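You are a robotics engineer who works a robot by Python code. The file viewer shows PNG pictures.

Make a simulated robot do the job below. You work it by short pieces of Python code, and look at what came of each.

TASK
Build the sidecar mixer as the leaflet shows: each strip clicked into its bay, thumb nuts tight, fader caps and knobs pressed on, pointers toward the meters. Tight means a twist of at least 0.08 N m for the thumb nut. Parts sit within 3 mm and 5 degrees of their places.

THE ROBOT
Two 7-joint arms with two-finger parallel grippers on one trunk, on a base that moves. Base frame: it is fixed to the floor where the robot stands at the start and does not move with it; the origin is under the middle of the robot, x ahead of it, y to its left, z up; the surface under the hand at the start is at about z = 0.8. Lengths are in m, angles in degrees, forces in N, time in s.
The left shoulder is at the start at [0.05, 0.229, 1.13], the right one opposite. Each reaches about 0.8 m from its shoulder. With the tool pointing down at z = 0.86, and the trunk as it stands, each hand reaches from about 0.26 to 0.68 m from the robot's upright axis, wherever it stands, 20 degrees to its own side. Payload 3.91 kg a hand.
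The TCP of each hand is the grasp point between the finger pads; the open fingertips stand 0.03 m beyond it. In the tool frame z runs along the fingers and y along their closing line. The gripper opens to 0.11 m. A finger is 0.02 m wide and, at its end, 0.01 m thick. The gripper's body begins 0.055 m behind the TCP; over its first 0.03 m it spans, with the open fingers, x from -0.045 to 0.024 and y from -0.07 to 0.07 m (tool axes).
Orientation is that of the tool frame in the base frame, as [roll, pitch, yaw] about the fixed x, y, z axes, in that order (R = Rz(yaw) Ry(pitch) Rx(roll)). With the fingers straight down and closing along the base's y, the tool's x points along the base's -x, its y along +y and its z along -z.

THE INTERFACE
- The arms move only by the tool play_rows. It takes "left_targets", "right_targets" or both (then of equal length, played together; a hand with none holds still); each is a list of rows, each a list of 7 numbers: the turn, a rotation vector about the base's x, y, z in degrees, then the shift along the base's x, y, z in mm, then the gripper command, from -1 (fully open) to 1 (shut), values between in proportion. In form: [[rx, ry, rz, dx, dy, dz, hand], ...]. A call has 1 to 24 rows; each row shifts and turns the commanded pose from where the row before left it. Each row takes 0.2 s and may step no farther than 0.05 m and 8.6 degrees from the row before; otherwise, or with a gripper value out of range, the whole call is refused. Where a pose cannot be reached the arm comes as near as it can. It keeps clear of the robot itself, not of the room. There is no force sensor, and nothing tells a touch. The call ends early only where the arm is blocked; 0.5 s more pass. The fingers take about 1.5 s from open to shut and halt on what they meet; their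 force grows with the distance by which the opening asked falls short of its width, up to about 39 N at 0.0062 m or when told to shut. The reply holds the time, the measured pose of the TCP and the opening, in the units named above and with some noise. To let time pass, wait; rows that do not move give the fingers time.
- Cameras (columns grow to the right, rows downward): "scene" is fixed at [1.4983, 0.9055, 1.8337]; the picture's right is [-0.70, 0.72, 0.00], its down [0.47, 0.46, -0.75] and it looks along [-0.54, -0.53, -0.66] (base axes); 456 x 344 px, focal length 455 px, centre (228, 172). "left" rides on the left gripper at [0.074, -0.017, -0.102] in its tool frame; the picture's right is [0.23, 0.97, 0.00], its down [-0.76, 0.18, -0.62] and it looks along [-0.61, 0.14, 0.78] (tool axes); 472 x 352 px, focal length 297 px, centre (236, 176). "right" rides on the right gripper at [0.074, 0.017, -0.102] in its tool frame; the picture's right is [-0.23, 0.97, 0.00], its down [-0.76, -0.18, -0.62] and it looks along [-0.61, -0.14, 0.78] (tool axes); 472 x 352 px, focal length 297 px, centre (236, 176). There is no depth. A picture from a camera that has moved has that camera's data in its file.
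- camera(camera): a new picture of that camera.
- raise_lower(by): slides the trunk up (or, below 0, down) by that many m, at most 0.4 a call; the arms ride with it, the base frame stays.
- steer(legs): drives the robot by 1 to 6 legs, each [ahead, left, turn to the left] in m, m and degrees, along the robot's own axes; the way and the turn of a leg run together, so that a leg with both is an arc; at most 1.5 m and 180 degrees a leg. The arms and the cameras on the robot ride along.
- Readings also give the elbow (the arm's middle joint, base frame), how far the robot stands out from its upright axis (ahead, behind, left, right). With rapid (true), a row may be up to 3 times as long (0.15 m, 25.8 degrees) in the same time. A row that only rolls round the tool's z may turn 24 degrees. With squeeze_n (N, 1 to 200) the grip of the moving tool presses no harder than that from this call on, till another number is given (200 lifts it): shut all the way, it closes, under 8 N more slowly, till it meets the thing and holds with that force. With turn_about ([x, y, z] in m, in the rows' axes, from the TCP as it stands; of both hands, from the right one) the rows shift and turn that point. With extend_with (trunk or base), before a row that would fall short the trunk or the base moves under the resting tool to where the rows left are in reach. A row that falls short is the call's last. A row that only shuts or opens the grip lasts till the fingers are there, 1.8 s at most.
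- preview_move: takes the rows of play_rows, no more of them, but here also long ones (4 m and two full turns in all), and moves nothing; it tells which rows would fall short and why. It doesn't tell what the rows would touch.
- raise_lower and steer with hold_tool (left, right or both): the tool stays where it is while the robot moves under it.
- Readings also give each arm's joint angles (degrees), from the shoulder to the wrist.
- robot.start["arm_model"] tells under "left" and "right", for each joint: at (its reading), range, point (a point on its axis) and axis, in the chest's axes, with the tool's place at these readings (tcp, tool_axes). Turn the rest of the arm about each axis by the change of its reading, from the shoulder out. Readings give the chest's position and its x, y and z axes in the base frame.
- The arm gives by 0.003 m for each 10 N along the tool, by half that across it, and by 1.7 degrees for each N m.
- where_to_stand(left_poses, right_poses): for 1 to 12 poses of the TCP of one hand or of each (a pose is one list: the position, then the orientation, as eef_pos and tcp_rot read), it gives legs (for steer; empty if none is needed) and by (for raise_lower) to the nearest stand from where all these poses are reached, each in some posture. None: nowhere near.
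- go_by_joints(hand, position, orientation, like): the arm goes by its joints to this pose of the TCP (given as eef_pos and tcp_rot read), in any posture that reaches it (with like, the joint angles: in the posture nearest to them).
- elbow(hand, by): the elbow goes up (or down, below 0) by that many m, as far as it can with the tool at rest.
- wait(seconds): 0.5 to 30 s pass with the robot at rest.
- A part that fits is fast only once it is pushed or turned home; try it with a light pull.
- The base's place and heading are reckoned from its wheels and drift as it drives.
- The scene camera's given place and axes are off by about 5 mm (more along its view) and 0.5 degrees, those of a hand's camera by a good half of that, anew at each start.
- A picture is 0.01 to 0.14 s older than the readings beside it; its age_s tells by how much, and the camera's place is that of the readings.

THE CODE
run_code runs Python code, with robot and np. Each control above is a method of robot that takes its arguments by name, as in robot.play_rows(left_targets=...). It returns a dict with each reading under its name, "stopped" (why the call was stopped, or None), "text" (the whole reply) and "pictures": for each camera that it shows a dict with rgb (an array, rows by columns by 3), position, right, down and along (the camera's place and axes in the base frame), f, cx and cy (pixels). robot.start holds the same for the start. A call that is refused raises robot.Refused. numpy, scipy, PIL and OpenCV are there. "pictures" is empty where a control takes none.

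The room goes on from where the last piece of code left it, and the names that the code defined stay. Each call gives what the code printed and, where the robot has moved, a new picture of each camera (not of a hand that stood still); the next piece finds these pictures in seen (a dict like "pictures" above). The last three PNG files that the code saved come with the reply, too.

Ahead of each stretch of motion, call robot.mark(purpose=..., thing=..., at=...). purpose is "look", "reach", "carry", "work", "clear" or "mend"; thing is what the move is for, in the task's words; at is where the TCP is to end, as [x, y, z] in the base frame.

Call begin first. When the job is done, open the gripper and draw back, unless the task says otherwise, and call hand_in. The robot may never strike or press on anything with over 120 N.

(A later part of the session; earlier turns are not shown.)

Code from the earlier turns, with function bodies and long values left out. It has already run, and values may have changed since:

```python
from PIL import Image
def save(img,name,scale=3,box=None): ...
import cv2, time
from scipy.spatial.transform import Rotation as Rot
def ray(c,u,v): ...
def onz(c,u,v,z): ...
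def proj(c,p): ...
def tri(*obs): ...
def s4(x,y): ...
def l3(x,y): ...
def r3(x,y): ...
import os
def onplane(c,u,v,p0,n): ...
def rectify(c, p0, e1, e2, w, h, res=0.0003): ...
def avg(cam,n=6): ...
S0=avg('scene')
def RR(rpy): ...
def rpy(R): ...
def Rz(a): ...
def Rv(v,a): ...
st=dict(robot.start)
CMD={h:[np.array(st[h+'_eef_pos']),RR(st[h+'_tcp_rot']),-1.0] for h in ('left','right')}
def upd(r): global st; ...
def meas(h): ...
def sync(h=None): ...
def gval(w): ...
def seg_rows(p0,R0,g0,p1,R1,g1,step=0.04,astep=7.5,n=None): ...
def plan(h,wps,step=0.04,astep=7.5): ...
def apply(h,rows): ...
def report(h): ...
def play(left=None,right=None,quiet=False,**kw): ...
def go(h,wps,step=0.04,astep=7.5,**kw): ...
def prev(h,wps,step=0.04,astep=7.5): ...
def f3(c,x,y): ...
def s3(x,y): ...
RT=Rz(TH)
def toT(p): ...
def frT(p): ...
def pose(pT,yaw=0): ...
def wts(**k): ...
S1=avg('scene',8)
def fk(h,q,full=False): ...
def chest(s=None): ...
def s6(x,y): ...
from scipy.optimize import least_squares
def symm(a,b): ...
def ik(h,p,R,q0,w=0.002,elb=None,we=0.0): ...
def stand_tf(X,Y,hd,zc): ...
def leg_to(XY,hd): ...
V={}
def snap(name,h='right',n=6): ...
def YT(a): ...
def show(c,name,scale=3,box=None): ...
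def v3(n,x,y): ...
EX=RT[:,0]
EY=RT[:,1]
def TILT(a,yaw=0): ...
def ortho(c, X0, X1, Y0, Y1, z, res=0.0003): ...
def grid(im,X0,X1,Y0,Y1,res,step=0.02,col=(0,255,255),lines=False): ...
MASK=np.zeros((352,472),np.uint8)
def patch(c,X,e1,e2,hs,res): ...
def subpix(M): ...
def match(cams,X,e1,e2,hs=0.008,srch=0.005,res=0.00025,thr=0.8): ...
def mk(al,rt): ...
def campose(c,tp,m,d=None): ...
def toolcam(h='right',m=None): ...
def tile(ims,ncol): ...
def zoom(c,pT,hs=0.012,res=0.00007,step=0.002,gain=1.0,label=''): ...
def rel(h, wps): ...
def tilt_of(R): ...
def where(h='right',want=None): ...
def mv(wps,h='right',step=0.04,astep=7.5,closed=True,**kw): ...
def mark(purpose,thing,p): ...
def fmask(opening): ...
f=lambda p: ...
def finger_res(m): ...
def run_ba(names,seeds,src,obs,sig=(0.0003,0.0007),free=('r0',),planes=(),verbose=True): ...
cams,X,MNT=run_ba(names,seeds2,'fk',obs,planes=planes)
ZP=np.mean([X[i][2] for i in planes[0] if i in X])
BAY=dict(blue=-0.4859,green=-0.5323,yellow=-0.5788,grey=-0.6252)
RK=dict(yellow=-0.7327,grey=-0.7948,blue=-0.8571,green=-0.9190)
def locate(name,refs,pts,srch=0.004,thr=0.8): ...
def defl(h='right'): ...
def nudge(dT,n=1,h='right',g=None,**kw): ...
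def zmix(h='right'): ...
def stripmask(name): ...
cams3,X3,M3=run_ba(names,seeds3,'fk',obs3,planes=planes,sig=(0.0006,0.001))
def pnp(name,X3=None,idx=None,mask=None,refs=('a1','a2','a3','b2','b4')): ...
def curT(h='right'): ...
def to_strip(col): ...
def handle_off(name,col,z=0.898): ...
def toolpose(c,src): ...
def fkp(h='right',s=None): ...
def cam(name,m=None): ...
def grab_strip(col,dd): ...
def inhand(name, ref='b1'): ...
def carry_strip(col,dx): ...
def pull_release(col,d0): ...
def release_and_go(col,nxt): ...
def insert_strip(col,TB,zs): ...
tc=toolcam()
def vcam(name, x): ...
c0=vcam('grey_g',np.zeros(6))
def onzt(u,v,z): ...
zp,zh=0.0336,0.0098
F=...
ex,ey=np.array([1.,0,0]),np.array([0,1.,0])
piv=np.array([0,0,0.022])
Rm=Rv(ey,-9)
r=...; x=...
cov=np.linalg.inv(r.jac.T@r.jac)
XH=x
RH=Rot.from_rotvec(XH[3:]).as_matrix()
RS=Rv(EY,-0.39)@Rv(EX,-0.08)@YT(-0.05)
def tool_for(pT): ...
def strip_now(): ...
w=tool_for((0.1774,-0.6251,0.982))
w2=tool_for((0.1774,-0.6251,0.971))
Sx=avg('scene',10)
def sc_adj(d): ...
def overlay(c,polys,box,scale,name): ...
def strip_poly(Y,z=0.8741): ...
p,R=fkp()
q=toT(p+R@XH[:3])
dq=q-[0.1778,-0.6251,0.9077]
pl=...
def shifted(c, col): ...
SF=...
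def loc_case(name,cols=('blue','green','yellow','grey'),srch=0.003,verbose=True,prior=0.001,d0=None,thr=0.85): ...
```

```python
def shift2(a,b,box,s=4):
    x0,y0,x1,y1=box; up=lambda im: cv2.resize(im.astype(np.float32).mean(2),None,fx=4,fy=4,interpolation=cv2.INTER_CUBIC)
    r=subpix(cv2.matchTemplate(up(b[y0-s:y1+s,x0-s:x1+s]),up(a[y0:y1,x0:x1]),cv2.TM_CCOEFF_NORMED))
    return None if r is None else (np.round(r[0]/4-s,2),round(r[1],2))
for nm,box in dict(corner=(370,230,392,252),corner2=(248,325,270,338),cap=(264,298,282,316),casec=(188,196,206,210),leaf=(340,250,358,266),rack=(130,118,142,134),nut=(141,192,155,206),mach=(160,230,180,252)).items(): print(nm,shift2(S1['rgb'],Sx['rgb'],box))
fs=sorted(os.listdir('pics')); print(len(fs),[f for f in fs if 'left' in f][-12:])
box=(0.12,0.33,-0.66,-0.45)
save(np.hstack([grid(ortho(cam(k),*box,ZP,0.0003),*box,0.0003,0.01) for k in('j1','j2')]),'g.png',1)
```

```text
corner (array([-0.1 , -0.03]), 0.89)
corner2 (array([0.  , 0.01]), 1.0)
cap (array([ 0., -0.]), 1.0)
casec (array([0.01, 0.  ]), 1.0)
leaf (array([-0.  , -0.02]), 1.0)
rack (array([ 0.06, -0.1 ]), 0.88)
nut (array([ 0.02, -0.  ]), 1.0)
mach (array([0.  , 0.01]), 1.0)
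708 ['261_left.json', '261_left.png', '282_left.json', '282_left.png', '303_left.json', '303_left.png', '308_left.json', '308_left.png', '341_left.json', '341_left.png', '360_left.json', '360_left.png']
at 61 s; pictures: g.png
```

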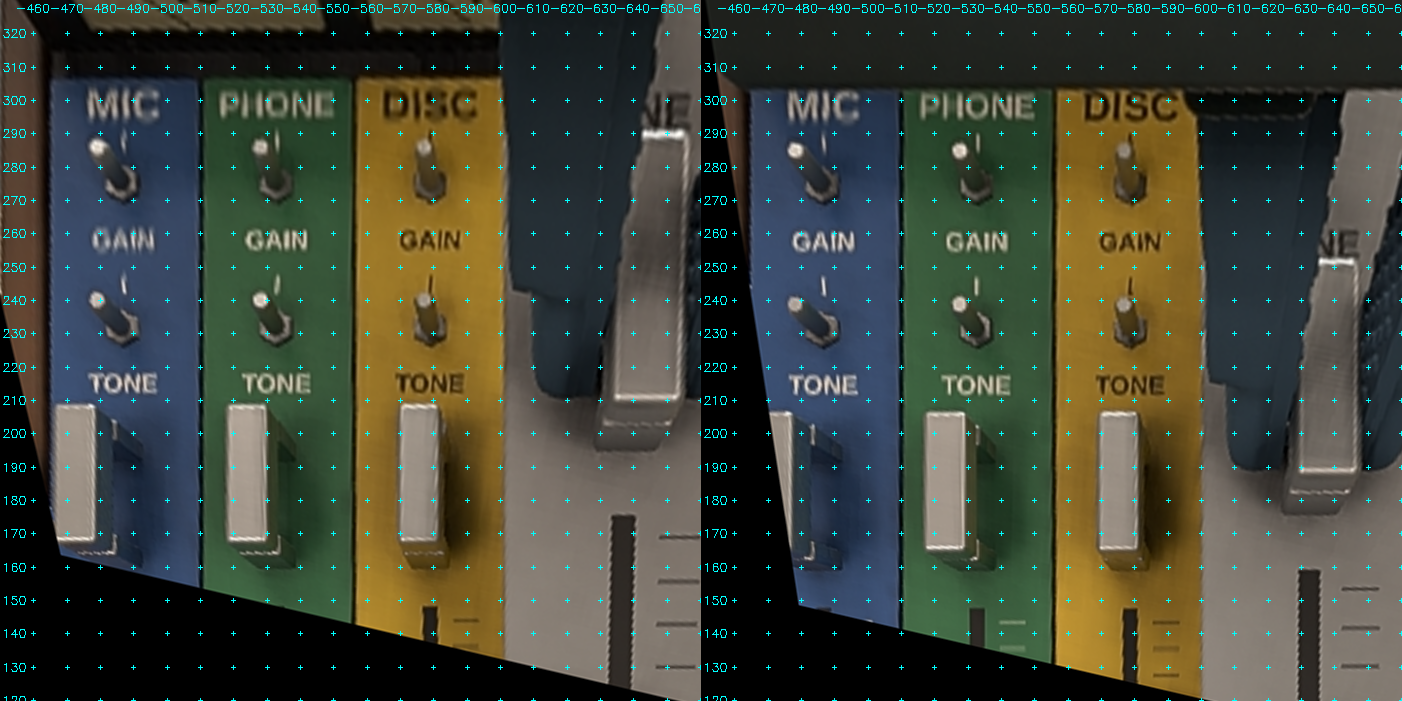

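```python
def shifted(c,col):
    o=dict(c); a=frT((0.1676,RK[col],ZP)); b=frT((0.1785,BAY[col],ZP)); Rm=Rz(-0.3)
    o['position']=b+Rm@(c['position']-a)
    for k in('right','down','along'): o[k]=Rm@c[k]
    return o
for k in ('j1','j2'): cj=loc_case(k,('blue','green','yellow'))
loc_case('yellow_q',('blue','green')); loc_case('green_q',('blue',)); loc_case('b7',('blue',));
```

```text
j1 11 T [ 174.3 -625.7  993.7] d [-0.3  0.4  0.7] [0.02 0.04 0.13] res px 0.33
j2 12 T [ 179.8 -624.   969.8] d [0.5 0.4 0.3] [0.01 0.03 0.18] res px 0.41
yellow_q 6 T [ 177.3 -578.1  907.6] d [-0.3  0.5  0.4] [ 0.06  0.03 -0.05] res px 0.43
green_q 3 T [ 177.7 -531.8  908.4] d [-0.6  1.3  0.5] [ 0.02  0.01 -0.03] res px 0.36
b7 5 T [ 178.4 -484.2  910. ] d [-0.3  0.9 -0.9] [ 0.02  0.   -0.17] res px 0.32
at 61 s; pictures: none, as the robot has not moved
```

```python
mark('carry','grey strip',tool_for((0.1776,-0.6251,0.9077))['p'])
nudge((0.0008,-0.0012,-0.004),1); strip_now(); snap('j3'); V['j3']['mask']=stripmask('j3'); c=loc_case('j3',('blue','green','yellow'))
q=strip_now()+RT.T@c['d'][:3]; print(q)
if abs(q[0]-0.1773)<0.0007:
    nudge((0,0,-0.008),2); strip_now(); snap('j4'); inhand('j4','j3')
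```

```text
strip frame [ 177.7 -624.9  967.2] rot [ 0.22 -0.15  0.03] card foot [ 177.9 -624.6  874.2]
j3 11 T [ 181.  -625.5  966.4] d [-0.  -0.4  0.4] [0.01 0.06 0.18] res px 0.35
strip frame [ 177.7 -624.9  967.2] rot [ 0.22 -0.15  0.03] card foot [ 177.9 -624.6  874.2]
[ 0.1776 -0.6253  0.9675]
strip frame [ 176.9 -625.2  958.6] rot [0.24 0.03 0.07] card foot [ 176.9 -624.8  865.6]
in hand shift (tool x,y mm) [(array([-0.01, -0.  ]), 1.0), (array([-0.1 , -0.01]), 0.97)]
at 62 s; pictures: scene, right
```

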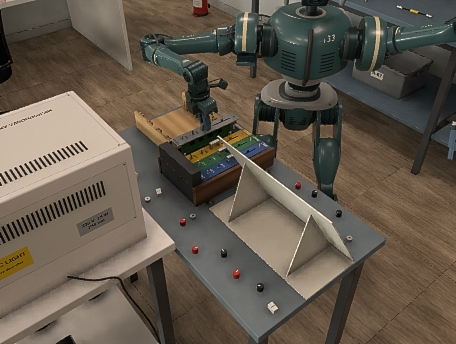

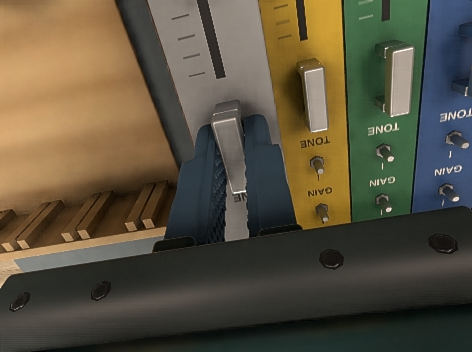

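```python
nudge((0.0004,0,-0.032),4); q=strip_now(); snap('j5'); ih=inhand('j5','j3')
if abs(q[2]-0.9266)<0.002 and abs(ih[1][0][0])<0.4:
    d0=defl()
    mark('work','grey strip',tool_for((0.1776,-0.6251,0.9077))['p'])
    go('right',[dict(p=CMD['right'][0]+RT@[0.1777-q[0],-0.6251-q[1],0.9117-q[2]],n=3),dict(p=CMD['right'][0]+RT@[0.1777-q[0],-0.6251-q[1],0.8977-q[2]],n=4)],quiet=True)
    q=strip_now(); print('defl',(defl()-d0)*1000); snap('grey_p'); inhand('grey_p','j3')
    if q[2]<0.9092: print(pull_release('grey',d0)); strip_now()
    show(V['grey_p'],'g.png')
```

```text
strip frame [ 177.1 -625.7  928.4] rot [0.46 0.09 0.07] card foot [ 177.  -625.   835.4]
in hand shift (tool x,y mm) [(array([-0.01, -0.01]), 1.0), (array([-0.11, -0.01]), 0.96)]
strip frame [ 177.7 -624.6  907.6] rot [0.38 0.01 0.01] card foot [ 177.6 -624.   814.6]
defl [-0.0422  0.4944  9.9514]
in hand shift (tool x,y mm) [(array([ 0.22, -0.23]), 0.99), (array([-0.24, -0.06]), 0.96)]
T mm [ 180.8 -624.9  906.6] yaw 0.02 tiltY 7.82 tiltX 0.19 open 11.3 q [ 48  83 -52 127 -88  90 -92] t 65.9 
pull defl [-0.2652  0.3762 -2.1432]
True
strip frame [ 177.4 -624.7  907.7] rot [ 0.39 -0.03  0.11] card foot [ 177.5 -624.1  814.7]
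at 66 s; pictures: scene, right, g.png
```

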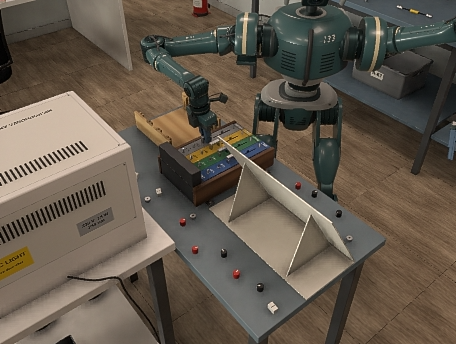

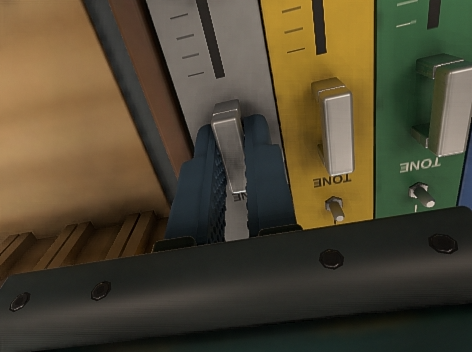

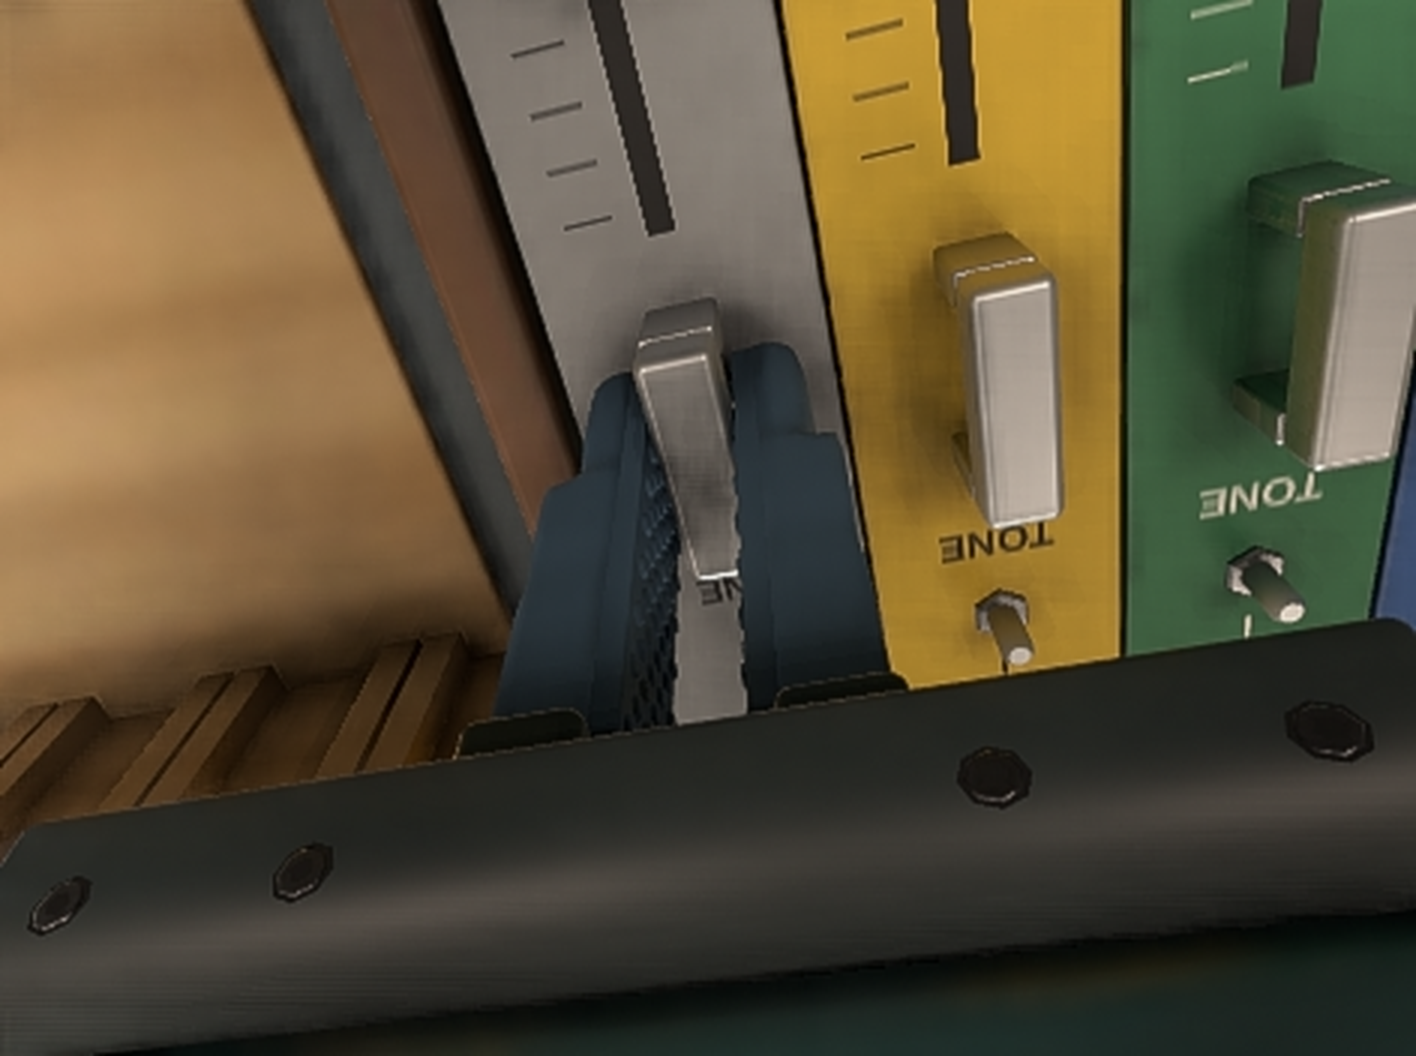

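```python
SP=[((1143,677),(0.0,0.0,0.8)),((792,461),(0.0442,-0.3172,0.814)),((858,493),(0.046,-0.258,0.815)),((494,181),(0.036,-0.709,0.874)),((466,162),(0.036,-0.755,0.874)),((350,85),(0.036,-0.9416,0.874)),((126,172),(0.296,-0.941,0.874)),((638,292),(0.0575,-0.4853,0.880)),((602,270),(0.0575,-0.532,0.880))]
p,e=tri((cams3['a1'],762/3,655/3),(cams3['b2'],984/3,616/3)); print('nutG',toT(p),e); NG=toT(p)
SP.append(((371,581),tuple(NG)))
p,e=tri((cams3['a1'],781/3,574/3),(cams3['b2'],965/3,490/3),(cams3['b4'],1015/3,628/3)); print('stand corner',toT(p),e)
SP.append(((438,555),tuple(toT(p))))
Sx=S0
r=least_squares(lambda d: np.r_[np.concatenate([(proj(sc_adj(d),frT(P3))-np.array(s4(*uv)[1:]))/(0.5 if i else 1.5) for i,(uv,P3) in enumerate(SP)]),d/np.r_[[0.007]*3,[0.009]*3]],np.zeros(6),loss='soft_l1',x_scale=0.001)
SD=r.x; print(SD,np.round(r.fun[:-6]*0.5,1)); SC=sc_adj(SD)
def sT(x,y,z): return toT(onz(SC,100+x/4,70+y/4,z))
PARTS={}
for n_,(x,y,z) in dict(red1=(330,607,.812),nutG=(371,581,.81),nutF=(190,514,.81),cap1=(234,484,.808),cap2=(146,420,.808),red2=(380,717,.812),blk1=(495,732,.812),red3=(545,816,.812),blk2=(640,868,.812),cap3=(690,950,.808),blk4=(955,573,.812),nutA=(997,670,.81),tc=(634,1070,.8),lf2=(825,915,.803)).items():
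    PARTS[n_]=sT(x,y,z); print(n_,np.round(PARTS[n_],4))
# bridge: rear face is the case's rear face
for q in [(384,545),(374,470)]: print('case rear',sT(*q,0.8), toT(onplane(SC,100+q[0]/4,70+q[1]/4,frT((0,-0.447,0)),EY)))
for q in [(372,420),(402,400)]: print('bridge',toT(onplane(SC,100+q[0]/4,70+q[1]/4,frT((0,-0.462,0)),EY)))
for q in [(470,265)]: print('leaf top',toT(onplane(SC,100+q[0]/4,70+q[1]/4,frT((0,-0.418,0)),EY)))
for q in [(927,608)]: print('leaf top2',toT(onplane(SC,100+q[0]/4,70+q[1]/4,frT((0,-0.003,0)),EY)))
for q,q2 in [((515,608),(578,373)),((748,825),(845,580))]:
    a=sT(*q,0.803); print('gusset',a,toT(onplane(SC,100+q2[0]/4,70+q2[1]/4,frT(a),EY)))
```

```text
nutG [ 0.3918 -0.415   0.8054] [array([0. , 0.2]), array([-0.1, -0.2])]
stand corner [ 0.3262 -0.4172  0.8012] [array([-0.6, -0.5]), array([0.7, 0.1]), array([0.4, 0.4])]
[-0.0051  0.0029 -0.0192 -0.0041  0.0036 -0.002 ] [-0.3 -0.6 -1.1 -1.6 -4.7  0.1  0.4  0.2 -0.2 -0.4  0.1 -1.  -0.9  0.   0.8  1.9  0.6  1.   0.3  2.1  0.3 -0.5]
red1 [ 0.4304 -0.4147  0.812 ]
nutG [ 0.3898 -0.4189  0.81  ]
nutF [ 0.4584 -0.5688  0.81  ]
cap1 [ 0.4116 -0.5783  0.808 ]
cap2 [ 0.4266 -0.6917  0.808 ]
red2 [ 0.4632 -0.3056  0.812 ]
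blk1 [ 0.4087 -0.244   0.812 ]
red3 [ 0.4272 -0.1672  0.812 ]
blk2 [ 0.4055 -0.0964  0.812 ]
cap3 [ 0.4201 -0.0331  0.808 ]
blk4 [ 0.0398 -0.1434  0.812 ]
nutA [ 0.0897 -0.0609  0.81  ]
tc [0.4986 0.0022 0.8   ]
lf2 [0.3326 0.0007 0.803 ]
case rear [ 0.3539 -0.4524  0.8   ] [ 0.3574 -0.447   0.8064]
case rear [ 0.3092 -0.5279  0.8   ] [ 0.362  -0.447   0.8886]
bridge [ 0.351  -0.462   0.9221]
bridge [ 0.323  -0.462   0.9267]
leaf top [ 0.2899 -0.418   1.0618]
leaf top2 [ 0.2864 -0.003   1.0565]
gusset [ 0.3182 -0.3332  0.803 ] [ 0.2617 -0.3332  1.0038]
gusset [ 0.3216 -0.0806  0.803 ] [ 0.2609 -0.0806  0.9999]
at 66 s; pictures: none, as the robot has not moved
```

```python
mark('clear','grey strip',frT(curT()+[0,0,0.03]))
mv([dict(g=gval(0.04),n=1)],closed=False)
NF=np.array([0.4584,-0.5688,0.832])
mark('reach','thumb nut',frT(NF))
w1=[dict(p=frT(curT()+[0,0,0.035]),step=0.02),dict(p=frT((0.20,-0.60,0.995)),R=YT(0),step=0.03)]
w2=[dict(p=frT((0.40,-0.575,0.985)),R=YT(10)),dict(p=frT((0.44,-0.57,0.95)),R=YT(15))]
prev('right',rel('right',w1+w2+[dict(p=frT(NF+[0,0,0.05])),dict(p=frT(NF))]))
mv(w1); snap('m0')
```

```text
T mm [ 182.6 -625.7  908.7] yaw -0.17 tiltY 7.94 tiltX -0.12 open 40.4 q [ 48  83 -52 126 -88  91 -92] t 66.7 
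16 every row is in reach
T mm [ 200.  -599.1  997.5] yaw -0.11 tiltY -0.24 tiltX 0.23 open 40.4 q [ 61  74 -45 125 -87 108 -86] t 68.1 err [-0.   0.9  2.5]
at 68 s; pictures: scene, right
```

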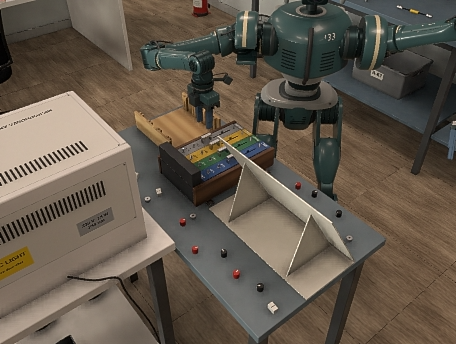

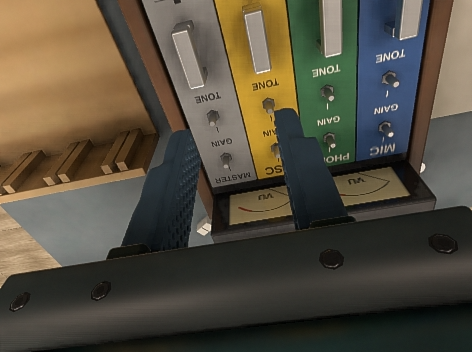

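```python
mv(w2[:1]); snap('m1')
mv(w2[1:]); snap('m2')
show(V['m1'],'m1.png'); show(V['m2'],'m2.png'); print(toT(st['right_elbow']))
```

```text
T mm [ 399.7 -574.6  981.1] yaw 10.17 tiltY 0.34 tiltX -0.26 open 40.4 q [  73   58  -54   74 -105  108 -134] t 69.9 err [-0.3  0.4 -3.9] 
T mm [ 440.3 -570.3  951.1] yaw 14.89 tiltY -0.16 tiltX -0.12 open 40.4 q [  74   54  -57   61 -109  102 -147] t 70.7 err [ 0.3 -0.3  1.1] 
[ 0.2302 -0.7771  1.0828]
at 71 s; pictures: scene, right, m1.png, m2.png
```

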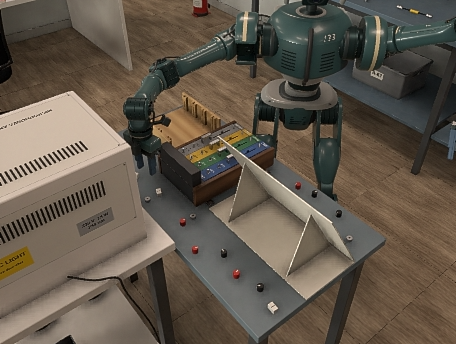

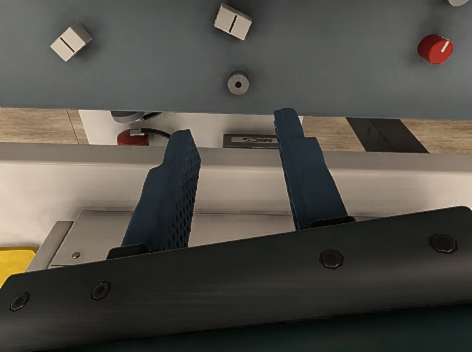

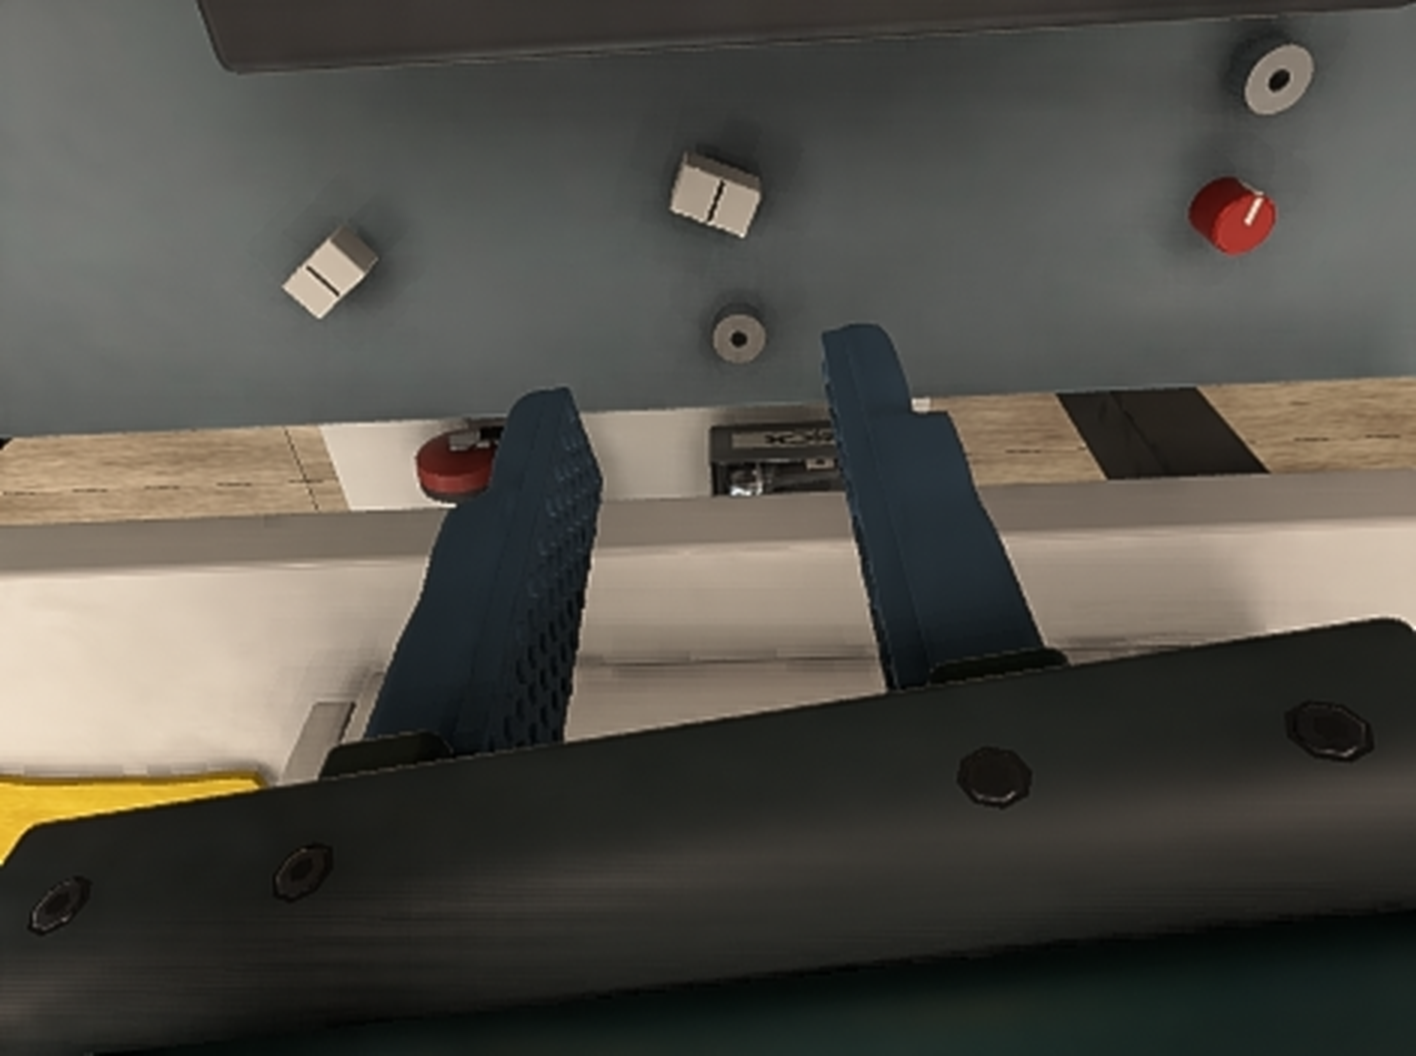

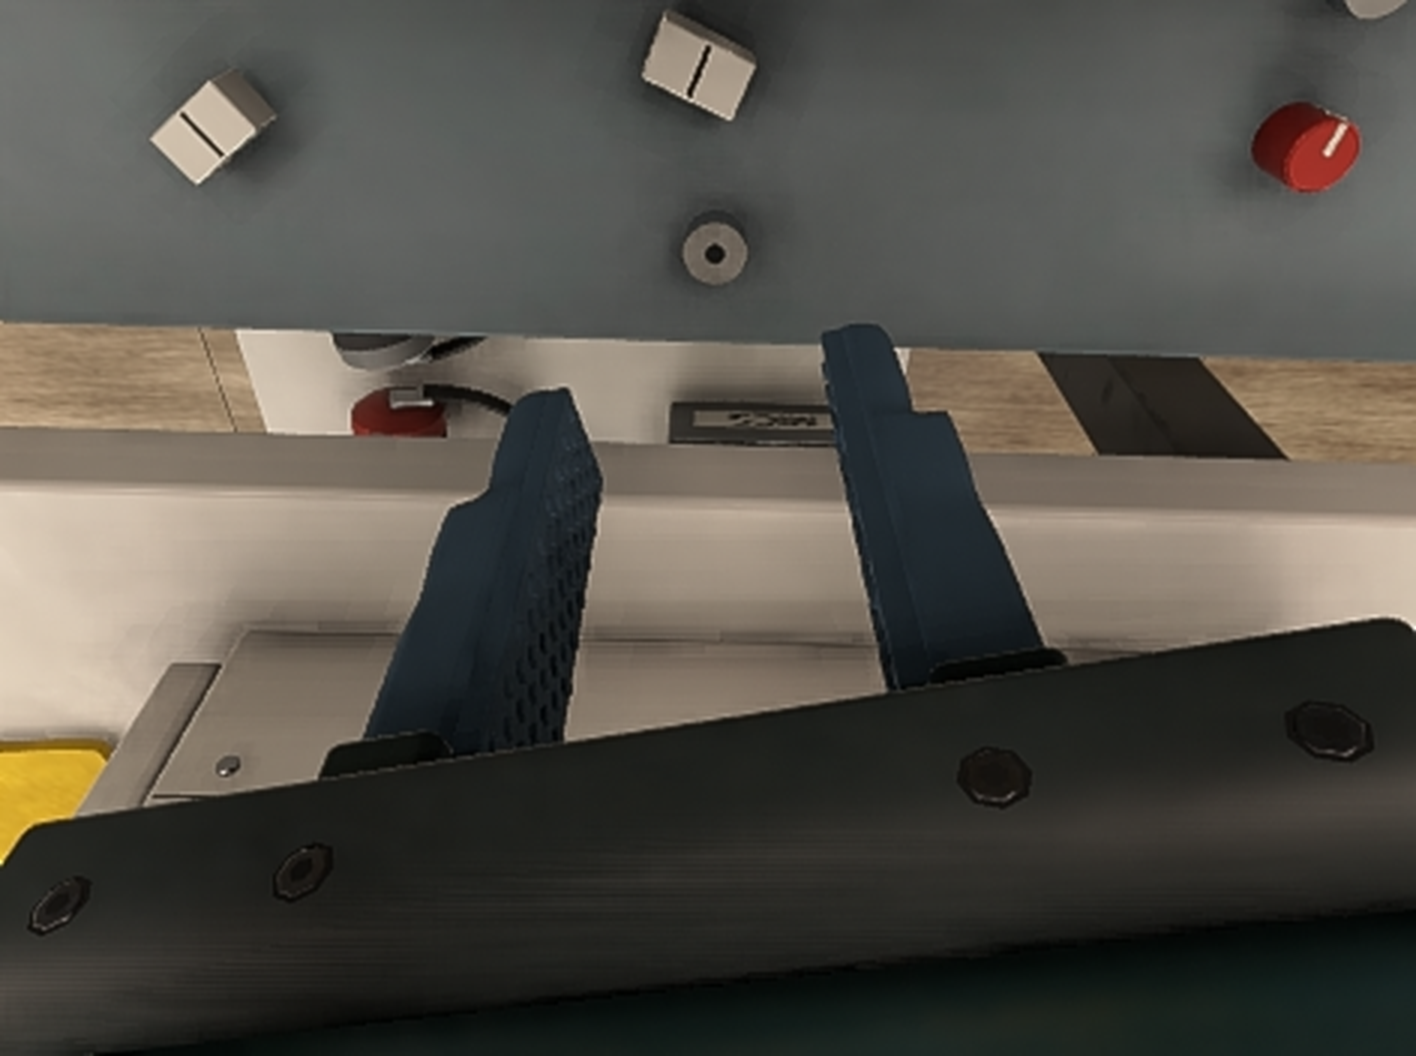

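```python
def c3(n,x,y): return (cam(n) if n not in cams3 else cams3[n],x/3,y/3)
p,e=tri(c3('a1',762,655),c3('b2',984,616),c3('m1',1279,79)); print('nutG',toT(p),e)
p,e=tri(c3('m1',739,339),c3('m2',715,253.5)); print('nutF',toT(p),e)
p,e=tri(c3('m1',715,202),c3('m2',699,71)); print('cap1',toT(p),e)
p,e=tri(c3('m1',323,279),c3('m2',202,134)); print('cap2',toT(p),e)
print('bridge',toT(onz(*c3('m1',232,72),0.927)),toT(onz(*c3('m1',1400,5),0.927)))
print('table edge',toT(onz(*c3('m1',700,408),0.80)),toT(tri(c3('m1',915,400),c3('m2',908,352))[0]))
save(tile([zoom(cam(k),(x,y,z),0.016,0.0001,label=k) for k in ('m1','m2') for (x,y,z) in [(0.4584,-0.5688,0.81),(0.388,-0.417,0.81),(0.4116,-0.578,0.813),(0.4304,-0.4147,0.818)]],4),'g.png',1)
```

```text
nutG [ 0.3854 -0.4164  0.8114] [array([0.1, 0.1]), array([-0.4, -0.3]), array([0.3, 0.2])]
nutF [ 0.4605 -0.5674  0.8019] [array([-0., -0.]), array([0., 0.])]
cap1 [ 0.4119 -0.5732  0.8083] [array([0.1, 0. ]), array([-0.1, -0. ])]
cap2 [ 0.4307 -0.7008  0.8068] [array([-0.4,  0.3]), array([ 0.6, -0.3])]
bridge [ 0.349  -0.6467  0.927 ] [ 0.349  -0.4677  0.927 ]
table edge [ 0.488  -0.5823  0.8   ] [ 0.508  -0.4974  0.7668]
at 71 s; pictures: g.png
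```

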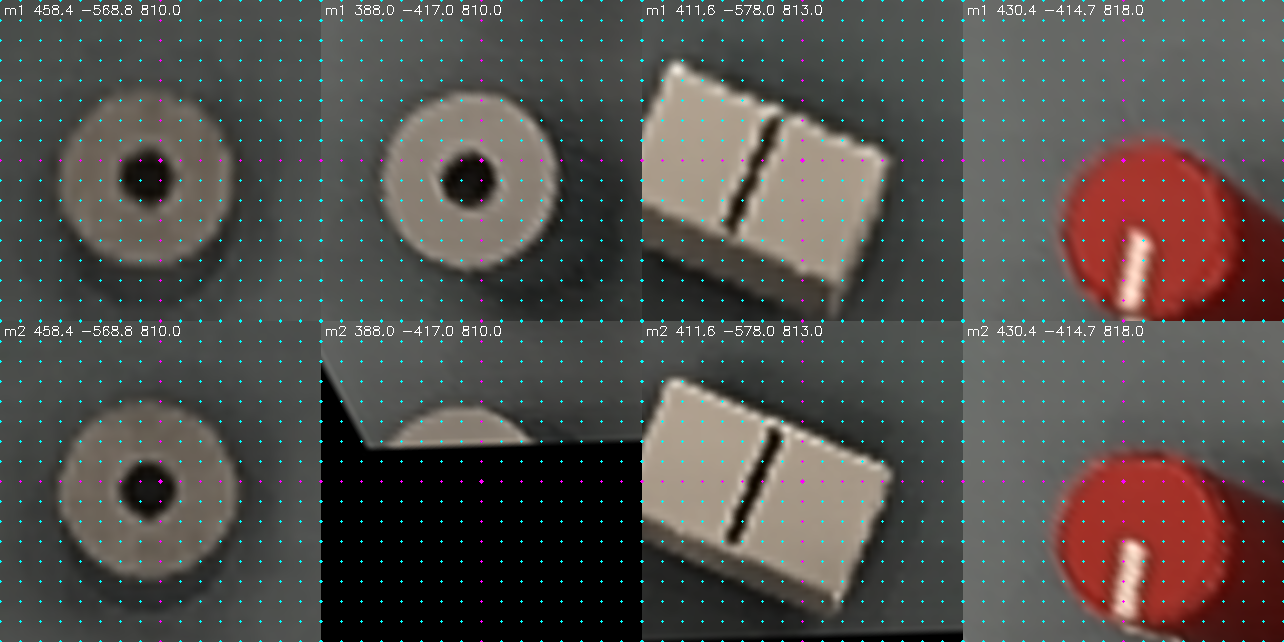

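```python
NF=np.array([0.4573,-0.5676,0.833])
w=[dict(p=frT(NF+[0,0,0.06]),R=YT(-28),g=gval(0.036),step=0.02,astep=8),dict(p=frT(NF+[0,0,0.022]),R=YT(-38),step=0.014)]
prev('right',rel('right',w+[dict(p=frT(NF))]))
mv(w); snap('m3'); show(V['m3'],'m3.png')
def disc(c,pT,r=0.009,rin=0.0027,hs=0.014,res=0.0001):
    # centre of the dark hole, on the plane z
    X_,Y_,z=pT; im=ortho(c,X_-hs,X_+hs,Y_-hs,Y_+hs,z,res).astype(np.float32).mean(2)
    k=int(rin*1.9/res); yy,xx=np.mgrid[-k:k+1,-k:k+1]; rr=np.hypot(xx,yy)*res
    T_=np.clip((rr-rin)/0.0006+0.5,0,1).astype(np.float32)
    s=subpix(cv2.matchTemplate(im,T_,cv2.TM_CCOEFF_NORMED))
    return np.array([X_+hs-(s[0][1]+k)*res,Y_+hs-(s[0][0]+k)*res,z]),s[1]
obsn=[]
for k in ('m1','m2','m3'):
    q,v=disc(cam(k),(0.4573,-0.5676,0.8105)); print(k,np.round(q*1000,2),v); obsn.append((cam(k),*proj(cam(k),frT(q))))
p,e=tri(*obsn); print(toT(p),e)
save(tile([zoom(cam('m3'),(0.4573,-0.5676,0.8105),0.018,0.00005)],1),'g.png',1)
```

```text
10 every row is in reach
T mm [ 457.7 -569.6  855.1] yaw -37.87 tiltY 0.14 tiltX 0.08 open 36.5 q [  66   48  -56   50 -112   91 -100] t 72.8 err [ 0.4 -2.   0.1] 
m1 [ 456.43 -567.45  810.5 ] 0.972196638584137
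m2 [ 457.36 -567.6   810.5 ] 0.9786484837532043
m3 [ 456.46 -569.37  810.5 ] 0.983181357383728
[ 0.4552 -0.5676  0.8143] [array([-0.1,  0.6]), array([ 0.1, -0.8]), array([ 0.2, -0.2])]
at 73 s; pictures: scene, right, m3.png, g.png
```

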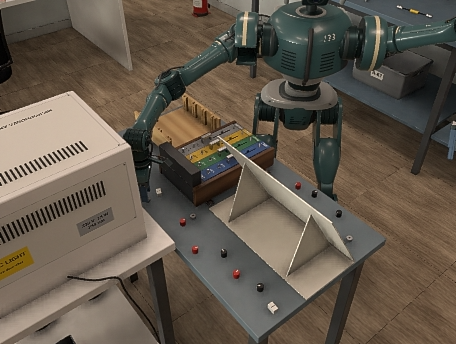

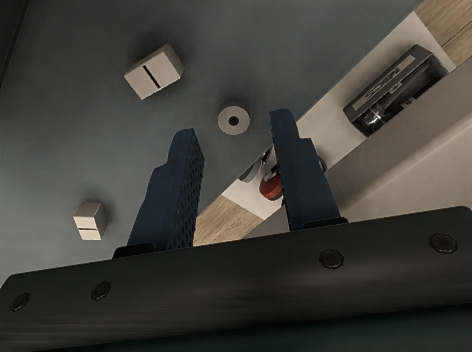

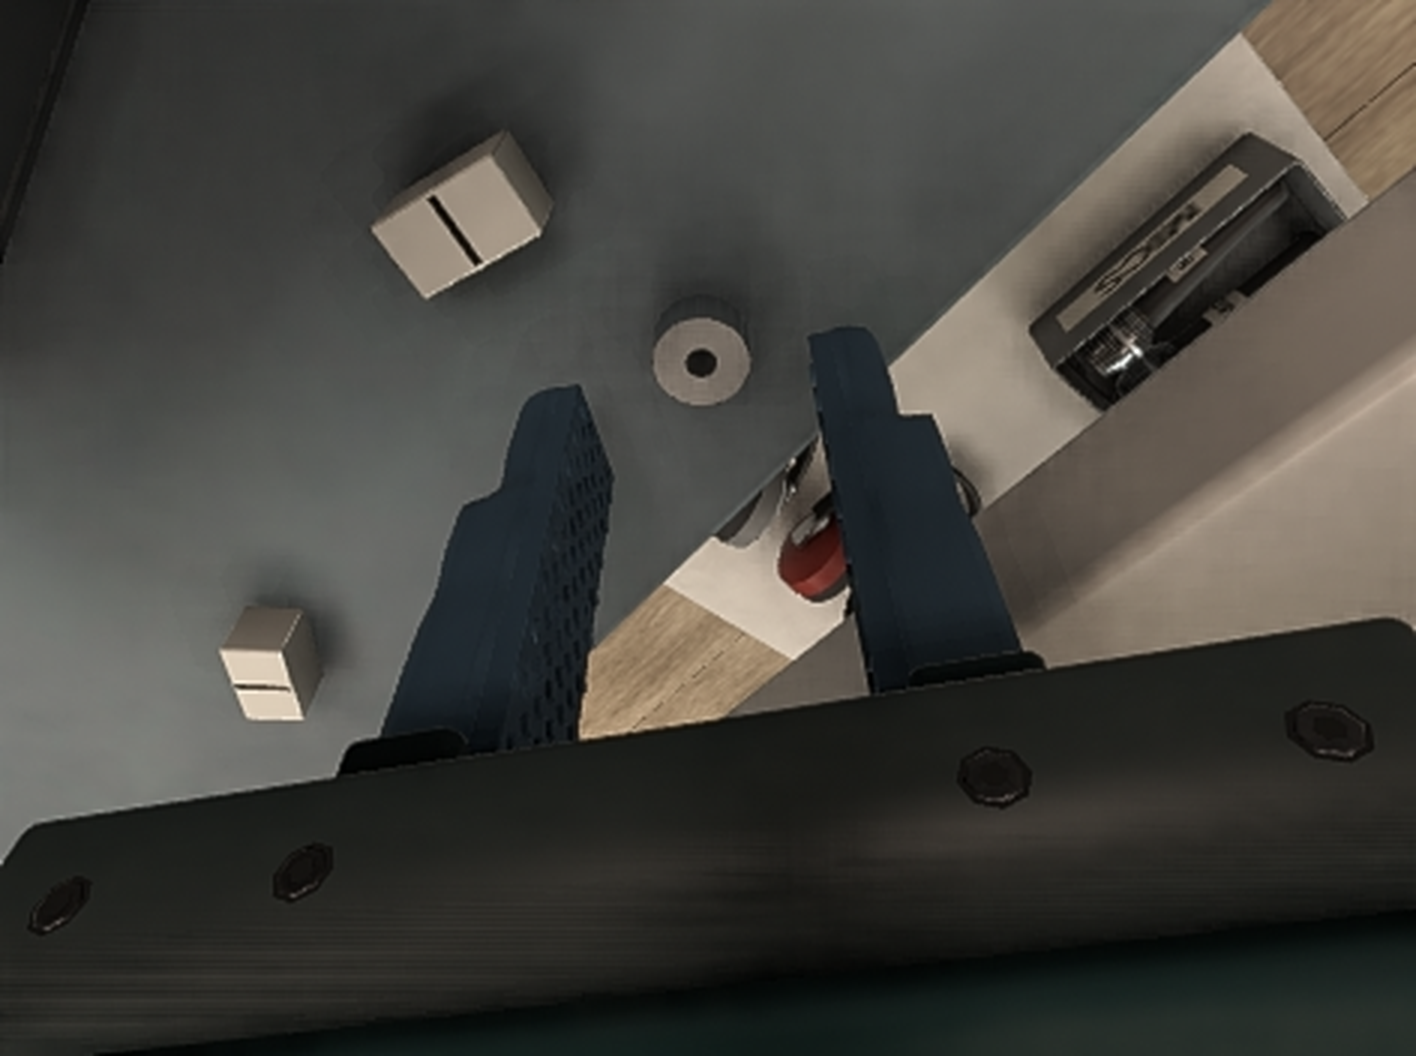

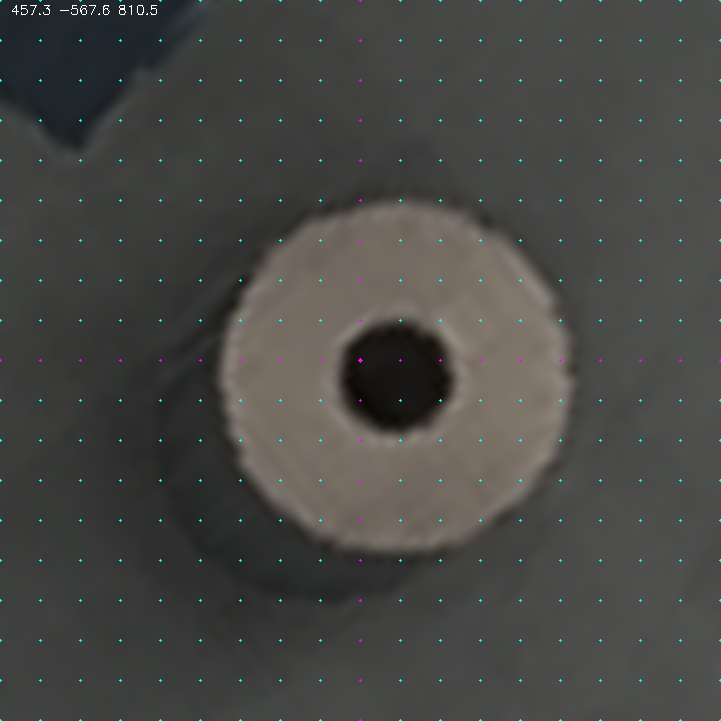

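```python
for k in ('m1','m2','m3'): V[k]['mask']=fmask(V[k]['st']['right_opening'])
cm={k:cam(k) for k in ('m1','m2','m3')}
for k in ('a1','b2'): cm[k]=cams3[k]
sd=[(frT((0.456,-0.568,0.812)),EX,EY,0.0055),(frT((0.3854,-0.4164,0.8114)),EX,EY,0.006),(frT((0.4105,-0.5735,0.814)),EX,EY,0.007),(frT((0.428,-0.698,0.814)),EX,EY,0.007),(frT((0.421,-0.416,0.82)),EX,EY,0.006)]
for it in range(2):
    ob=[match(cm,*s,srch=0.005,thr=0.7) for s in sd]
    nm=list(cm); tps={k:cm[k]['tp'] for k in nm}
    def f(x):
        r=[]
        for j,k in enumerate(nm):
            c=campose(V[k],tps[k],MNT,x[6*j:6*j+6])
            for i,o in enumerate(ob):
                if k in o: r.append((proj(c,x[30+3*i:33+3*i])-o[k])/0.15)
            r.append(x[6*j:6*j+6]/np.r_[[0.0005]*3,[0.001]*3])
        return np.concatenate(r)
    r=least_squares(f,np.r_[np.zeros(30),np.ravel([s[0] for s in sd])],x_scale=0.001)
    sd=[(r.x[30+3*i:33+3*i],)+s[1:] for i,s in enumerate(sd)]
sg=np.sqrt(np.diag(np.linalg.pinv(r.jac.T@r.jac)))
for i,s in enumerate(sd): print(np.round(toT(s[0])*1000,1),np.round(sg[30+3*i:33+3*i]*1000,1),list(ob[i]))
print(np.round(r.x[:30].reshape(5,6)*1000,1),r.cost)
c=cam('m3')
# cap heights from vertical edges in m3
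for top,bot in (((541,234),(553,205)),((303,719),(319,676)),((221,651),(246,606)),((283,652),(303,611))):
    pt_=onz(c,top[0]/3,top[1]/3,0.815); zs_=np.arange(0.79,0.815,0.0002); e=[np.linalg.norm(proj(c,[pt_[0],pt_[1],z])-np.array(bot)/3) for z in zs_]; print('cap h',0.815-zs_[np.argmin(e)],min(e))
save(np.clip(V['m3']['rgb'][85:145,205:265]*2.2,0,255),'g.png',12)
```

```text
[ 455.7 -566.6  813.6] [0.5 0.3 1.2] ['m3', 'm1', 'm2']
[ 386.4 -416.9  812.8] [0.6 0.6 1.1] ['m1', 'a1']
[ 410.4 -572.   815.5] [0.4 0.3 1.1] ['m3', 'm1', 'm2']
[ 427.3 -698.   813.4] [0.7 1.4 2.3] ['m2', 'm1']
[ 420.3 -415.6  818.3] [0.9 1.3 2.2] ['m2', 'm1']
[[ 0.4 -0.2  0.4  0.3 -0.3 -0.4]
 [-0.3  0.  -0.4 -0.3  0.2  0.4]
 [ 0.   0.5  0.2  0.1 -0.1 -0.2]
 [-0.1 -0.3 -0.2 -0.3  0.4 -0.3]
 [-0.  -0.  -0.   0.   0.  -0. ]] 3.517161336030403
cap h 0.013800000000001145 0.11264693232424669
cap h 0.013400000000001189 1.0261912016069734
cap h 0.014400000000001079 0.40264718080221645
cap h 0.01320000000000121 0.28726258162525103
at 73 s; pictures: g.png
```

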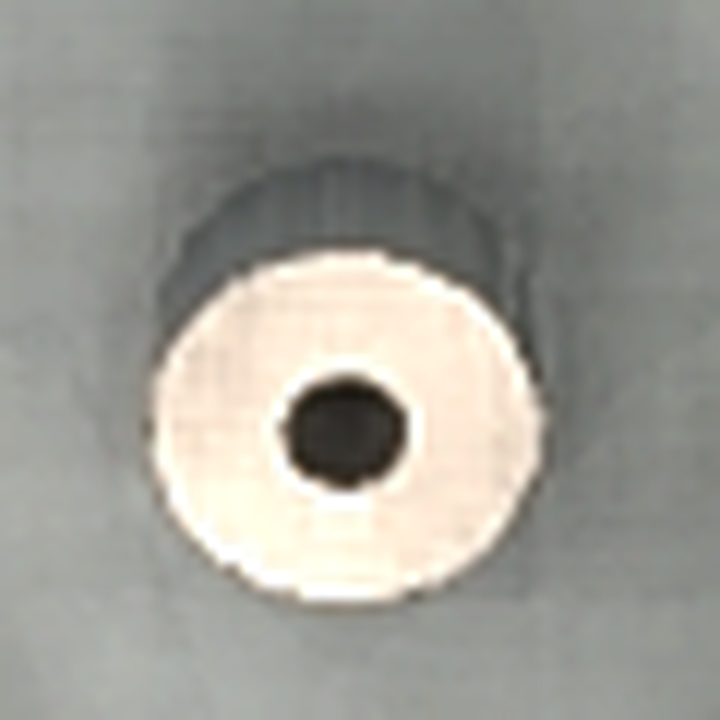

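```python
NF=np.array([0.4559,-0.5683,0.8335])
mv([dict(p=frT(NF),R=YT(-38),step=0.008)])
snap('m4'); q,v=disc(cam('m4'),(0.456,-0.568,0.812)); print(q,v)
def intool(c,pT):
    p,R=c['tp']; return R.T@(frT(pT)-p)
print('nut in tool',intool(cam('m4'),q)*1000)
```

```text
T mm [ 455.  -568.   832.6] yaw -38.26 tiltY 0.13 tiltX 0.18 open 36.5 q [  63   48  -56   49 -112   88 -100] t 73.9 err [-0.9  0.3 -0.9] 
[ 0.4556 -0.5679  0.812 ] 0.9831229448318481
nut in tool [-0.5012  0.4121 20.58  ]
at 74 s; pictures: scene, right
```

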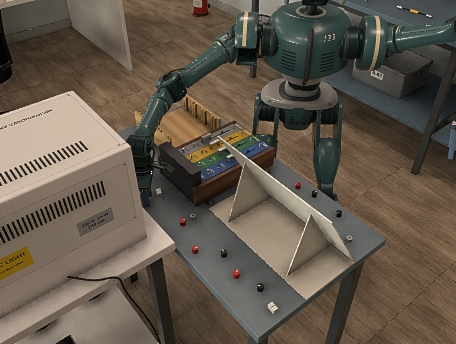

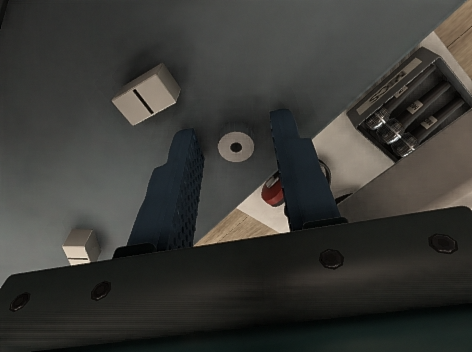

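```python
mv([dict(g=1.0,n=1)],closed=False,squeeze_n=15)
snap('n0')
STUD={k:np.array([0.0575,y,0.883]) for k,y in dict(blue=-0.4855,green=-0.5321,yellow=-0.5788,grey=-0.6252).items()}
sT_=STUD['blue']
mark('carry','thumb nut',frT(sT_+[0,0,0.033]))
p=curT()
w=[dict(p=frT(p+[0,0,0.03]),step=0.02),dict(p=frT(p+[-0.005,0,0.10]),R=YT(-25)),dict(p=frT((0.42,-0.565,0.985)),R=YT(-10)),dict(p=frT((0.28,-0.54,0.985)),R=YT(25),astep=8.4),dict(p=frT((0.10,-0.50,0.965)),R=YT(80),astep=8.4)]
w2=[dict(p=frT(sT_+[0,0,0.048]),R=YT(105),astep=8)]
prev('right',rel('right',w+w2))
if 0.014<st['right_opening']<0.022:
    mv(w); snap('n1'); show(V['n1'],'n1.png'); show(V['n0'],'n0.png')
```

```text
T mm [ 455.1 -567.9  832.5] yaw -38.26 tiltY 0.12 tiltX 0.18 open 16.2 q [  63   48  -56   49 -112   88 -100] t 75.6 
22 every row is in reach
T mm [  99.8 -498.7  966.2] yaw 80.09 tiltY -0.27 tiltX -0.06 open 16.3 q [  76   51  -68  128  -91  104 -140] t 79.7 err [-0.2  1.3  1.2]
at 80 s; pictures: scene, right, n1.png, n0.png
```

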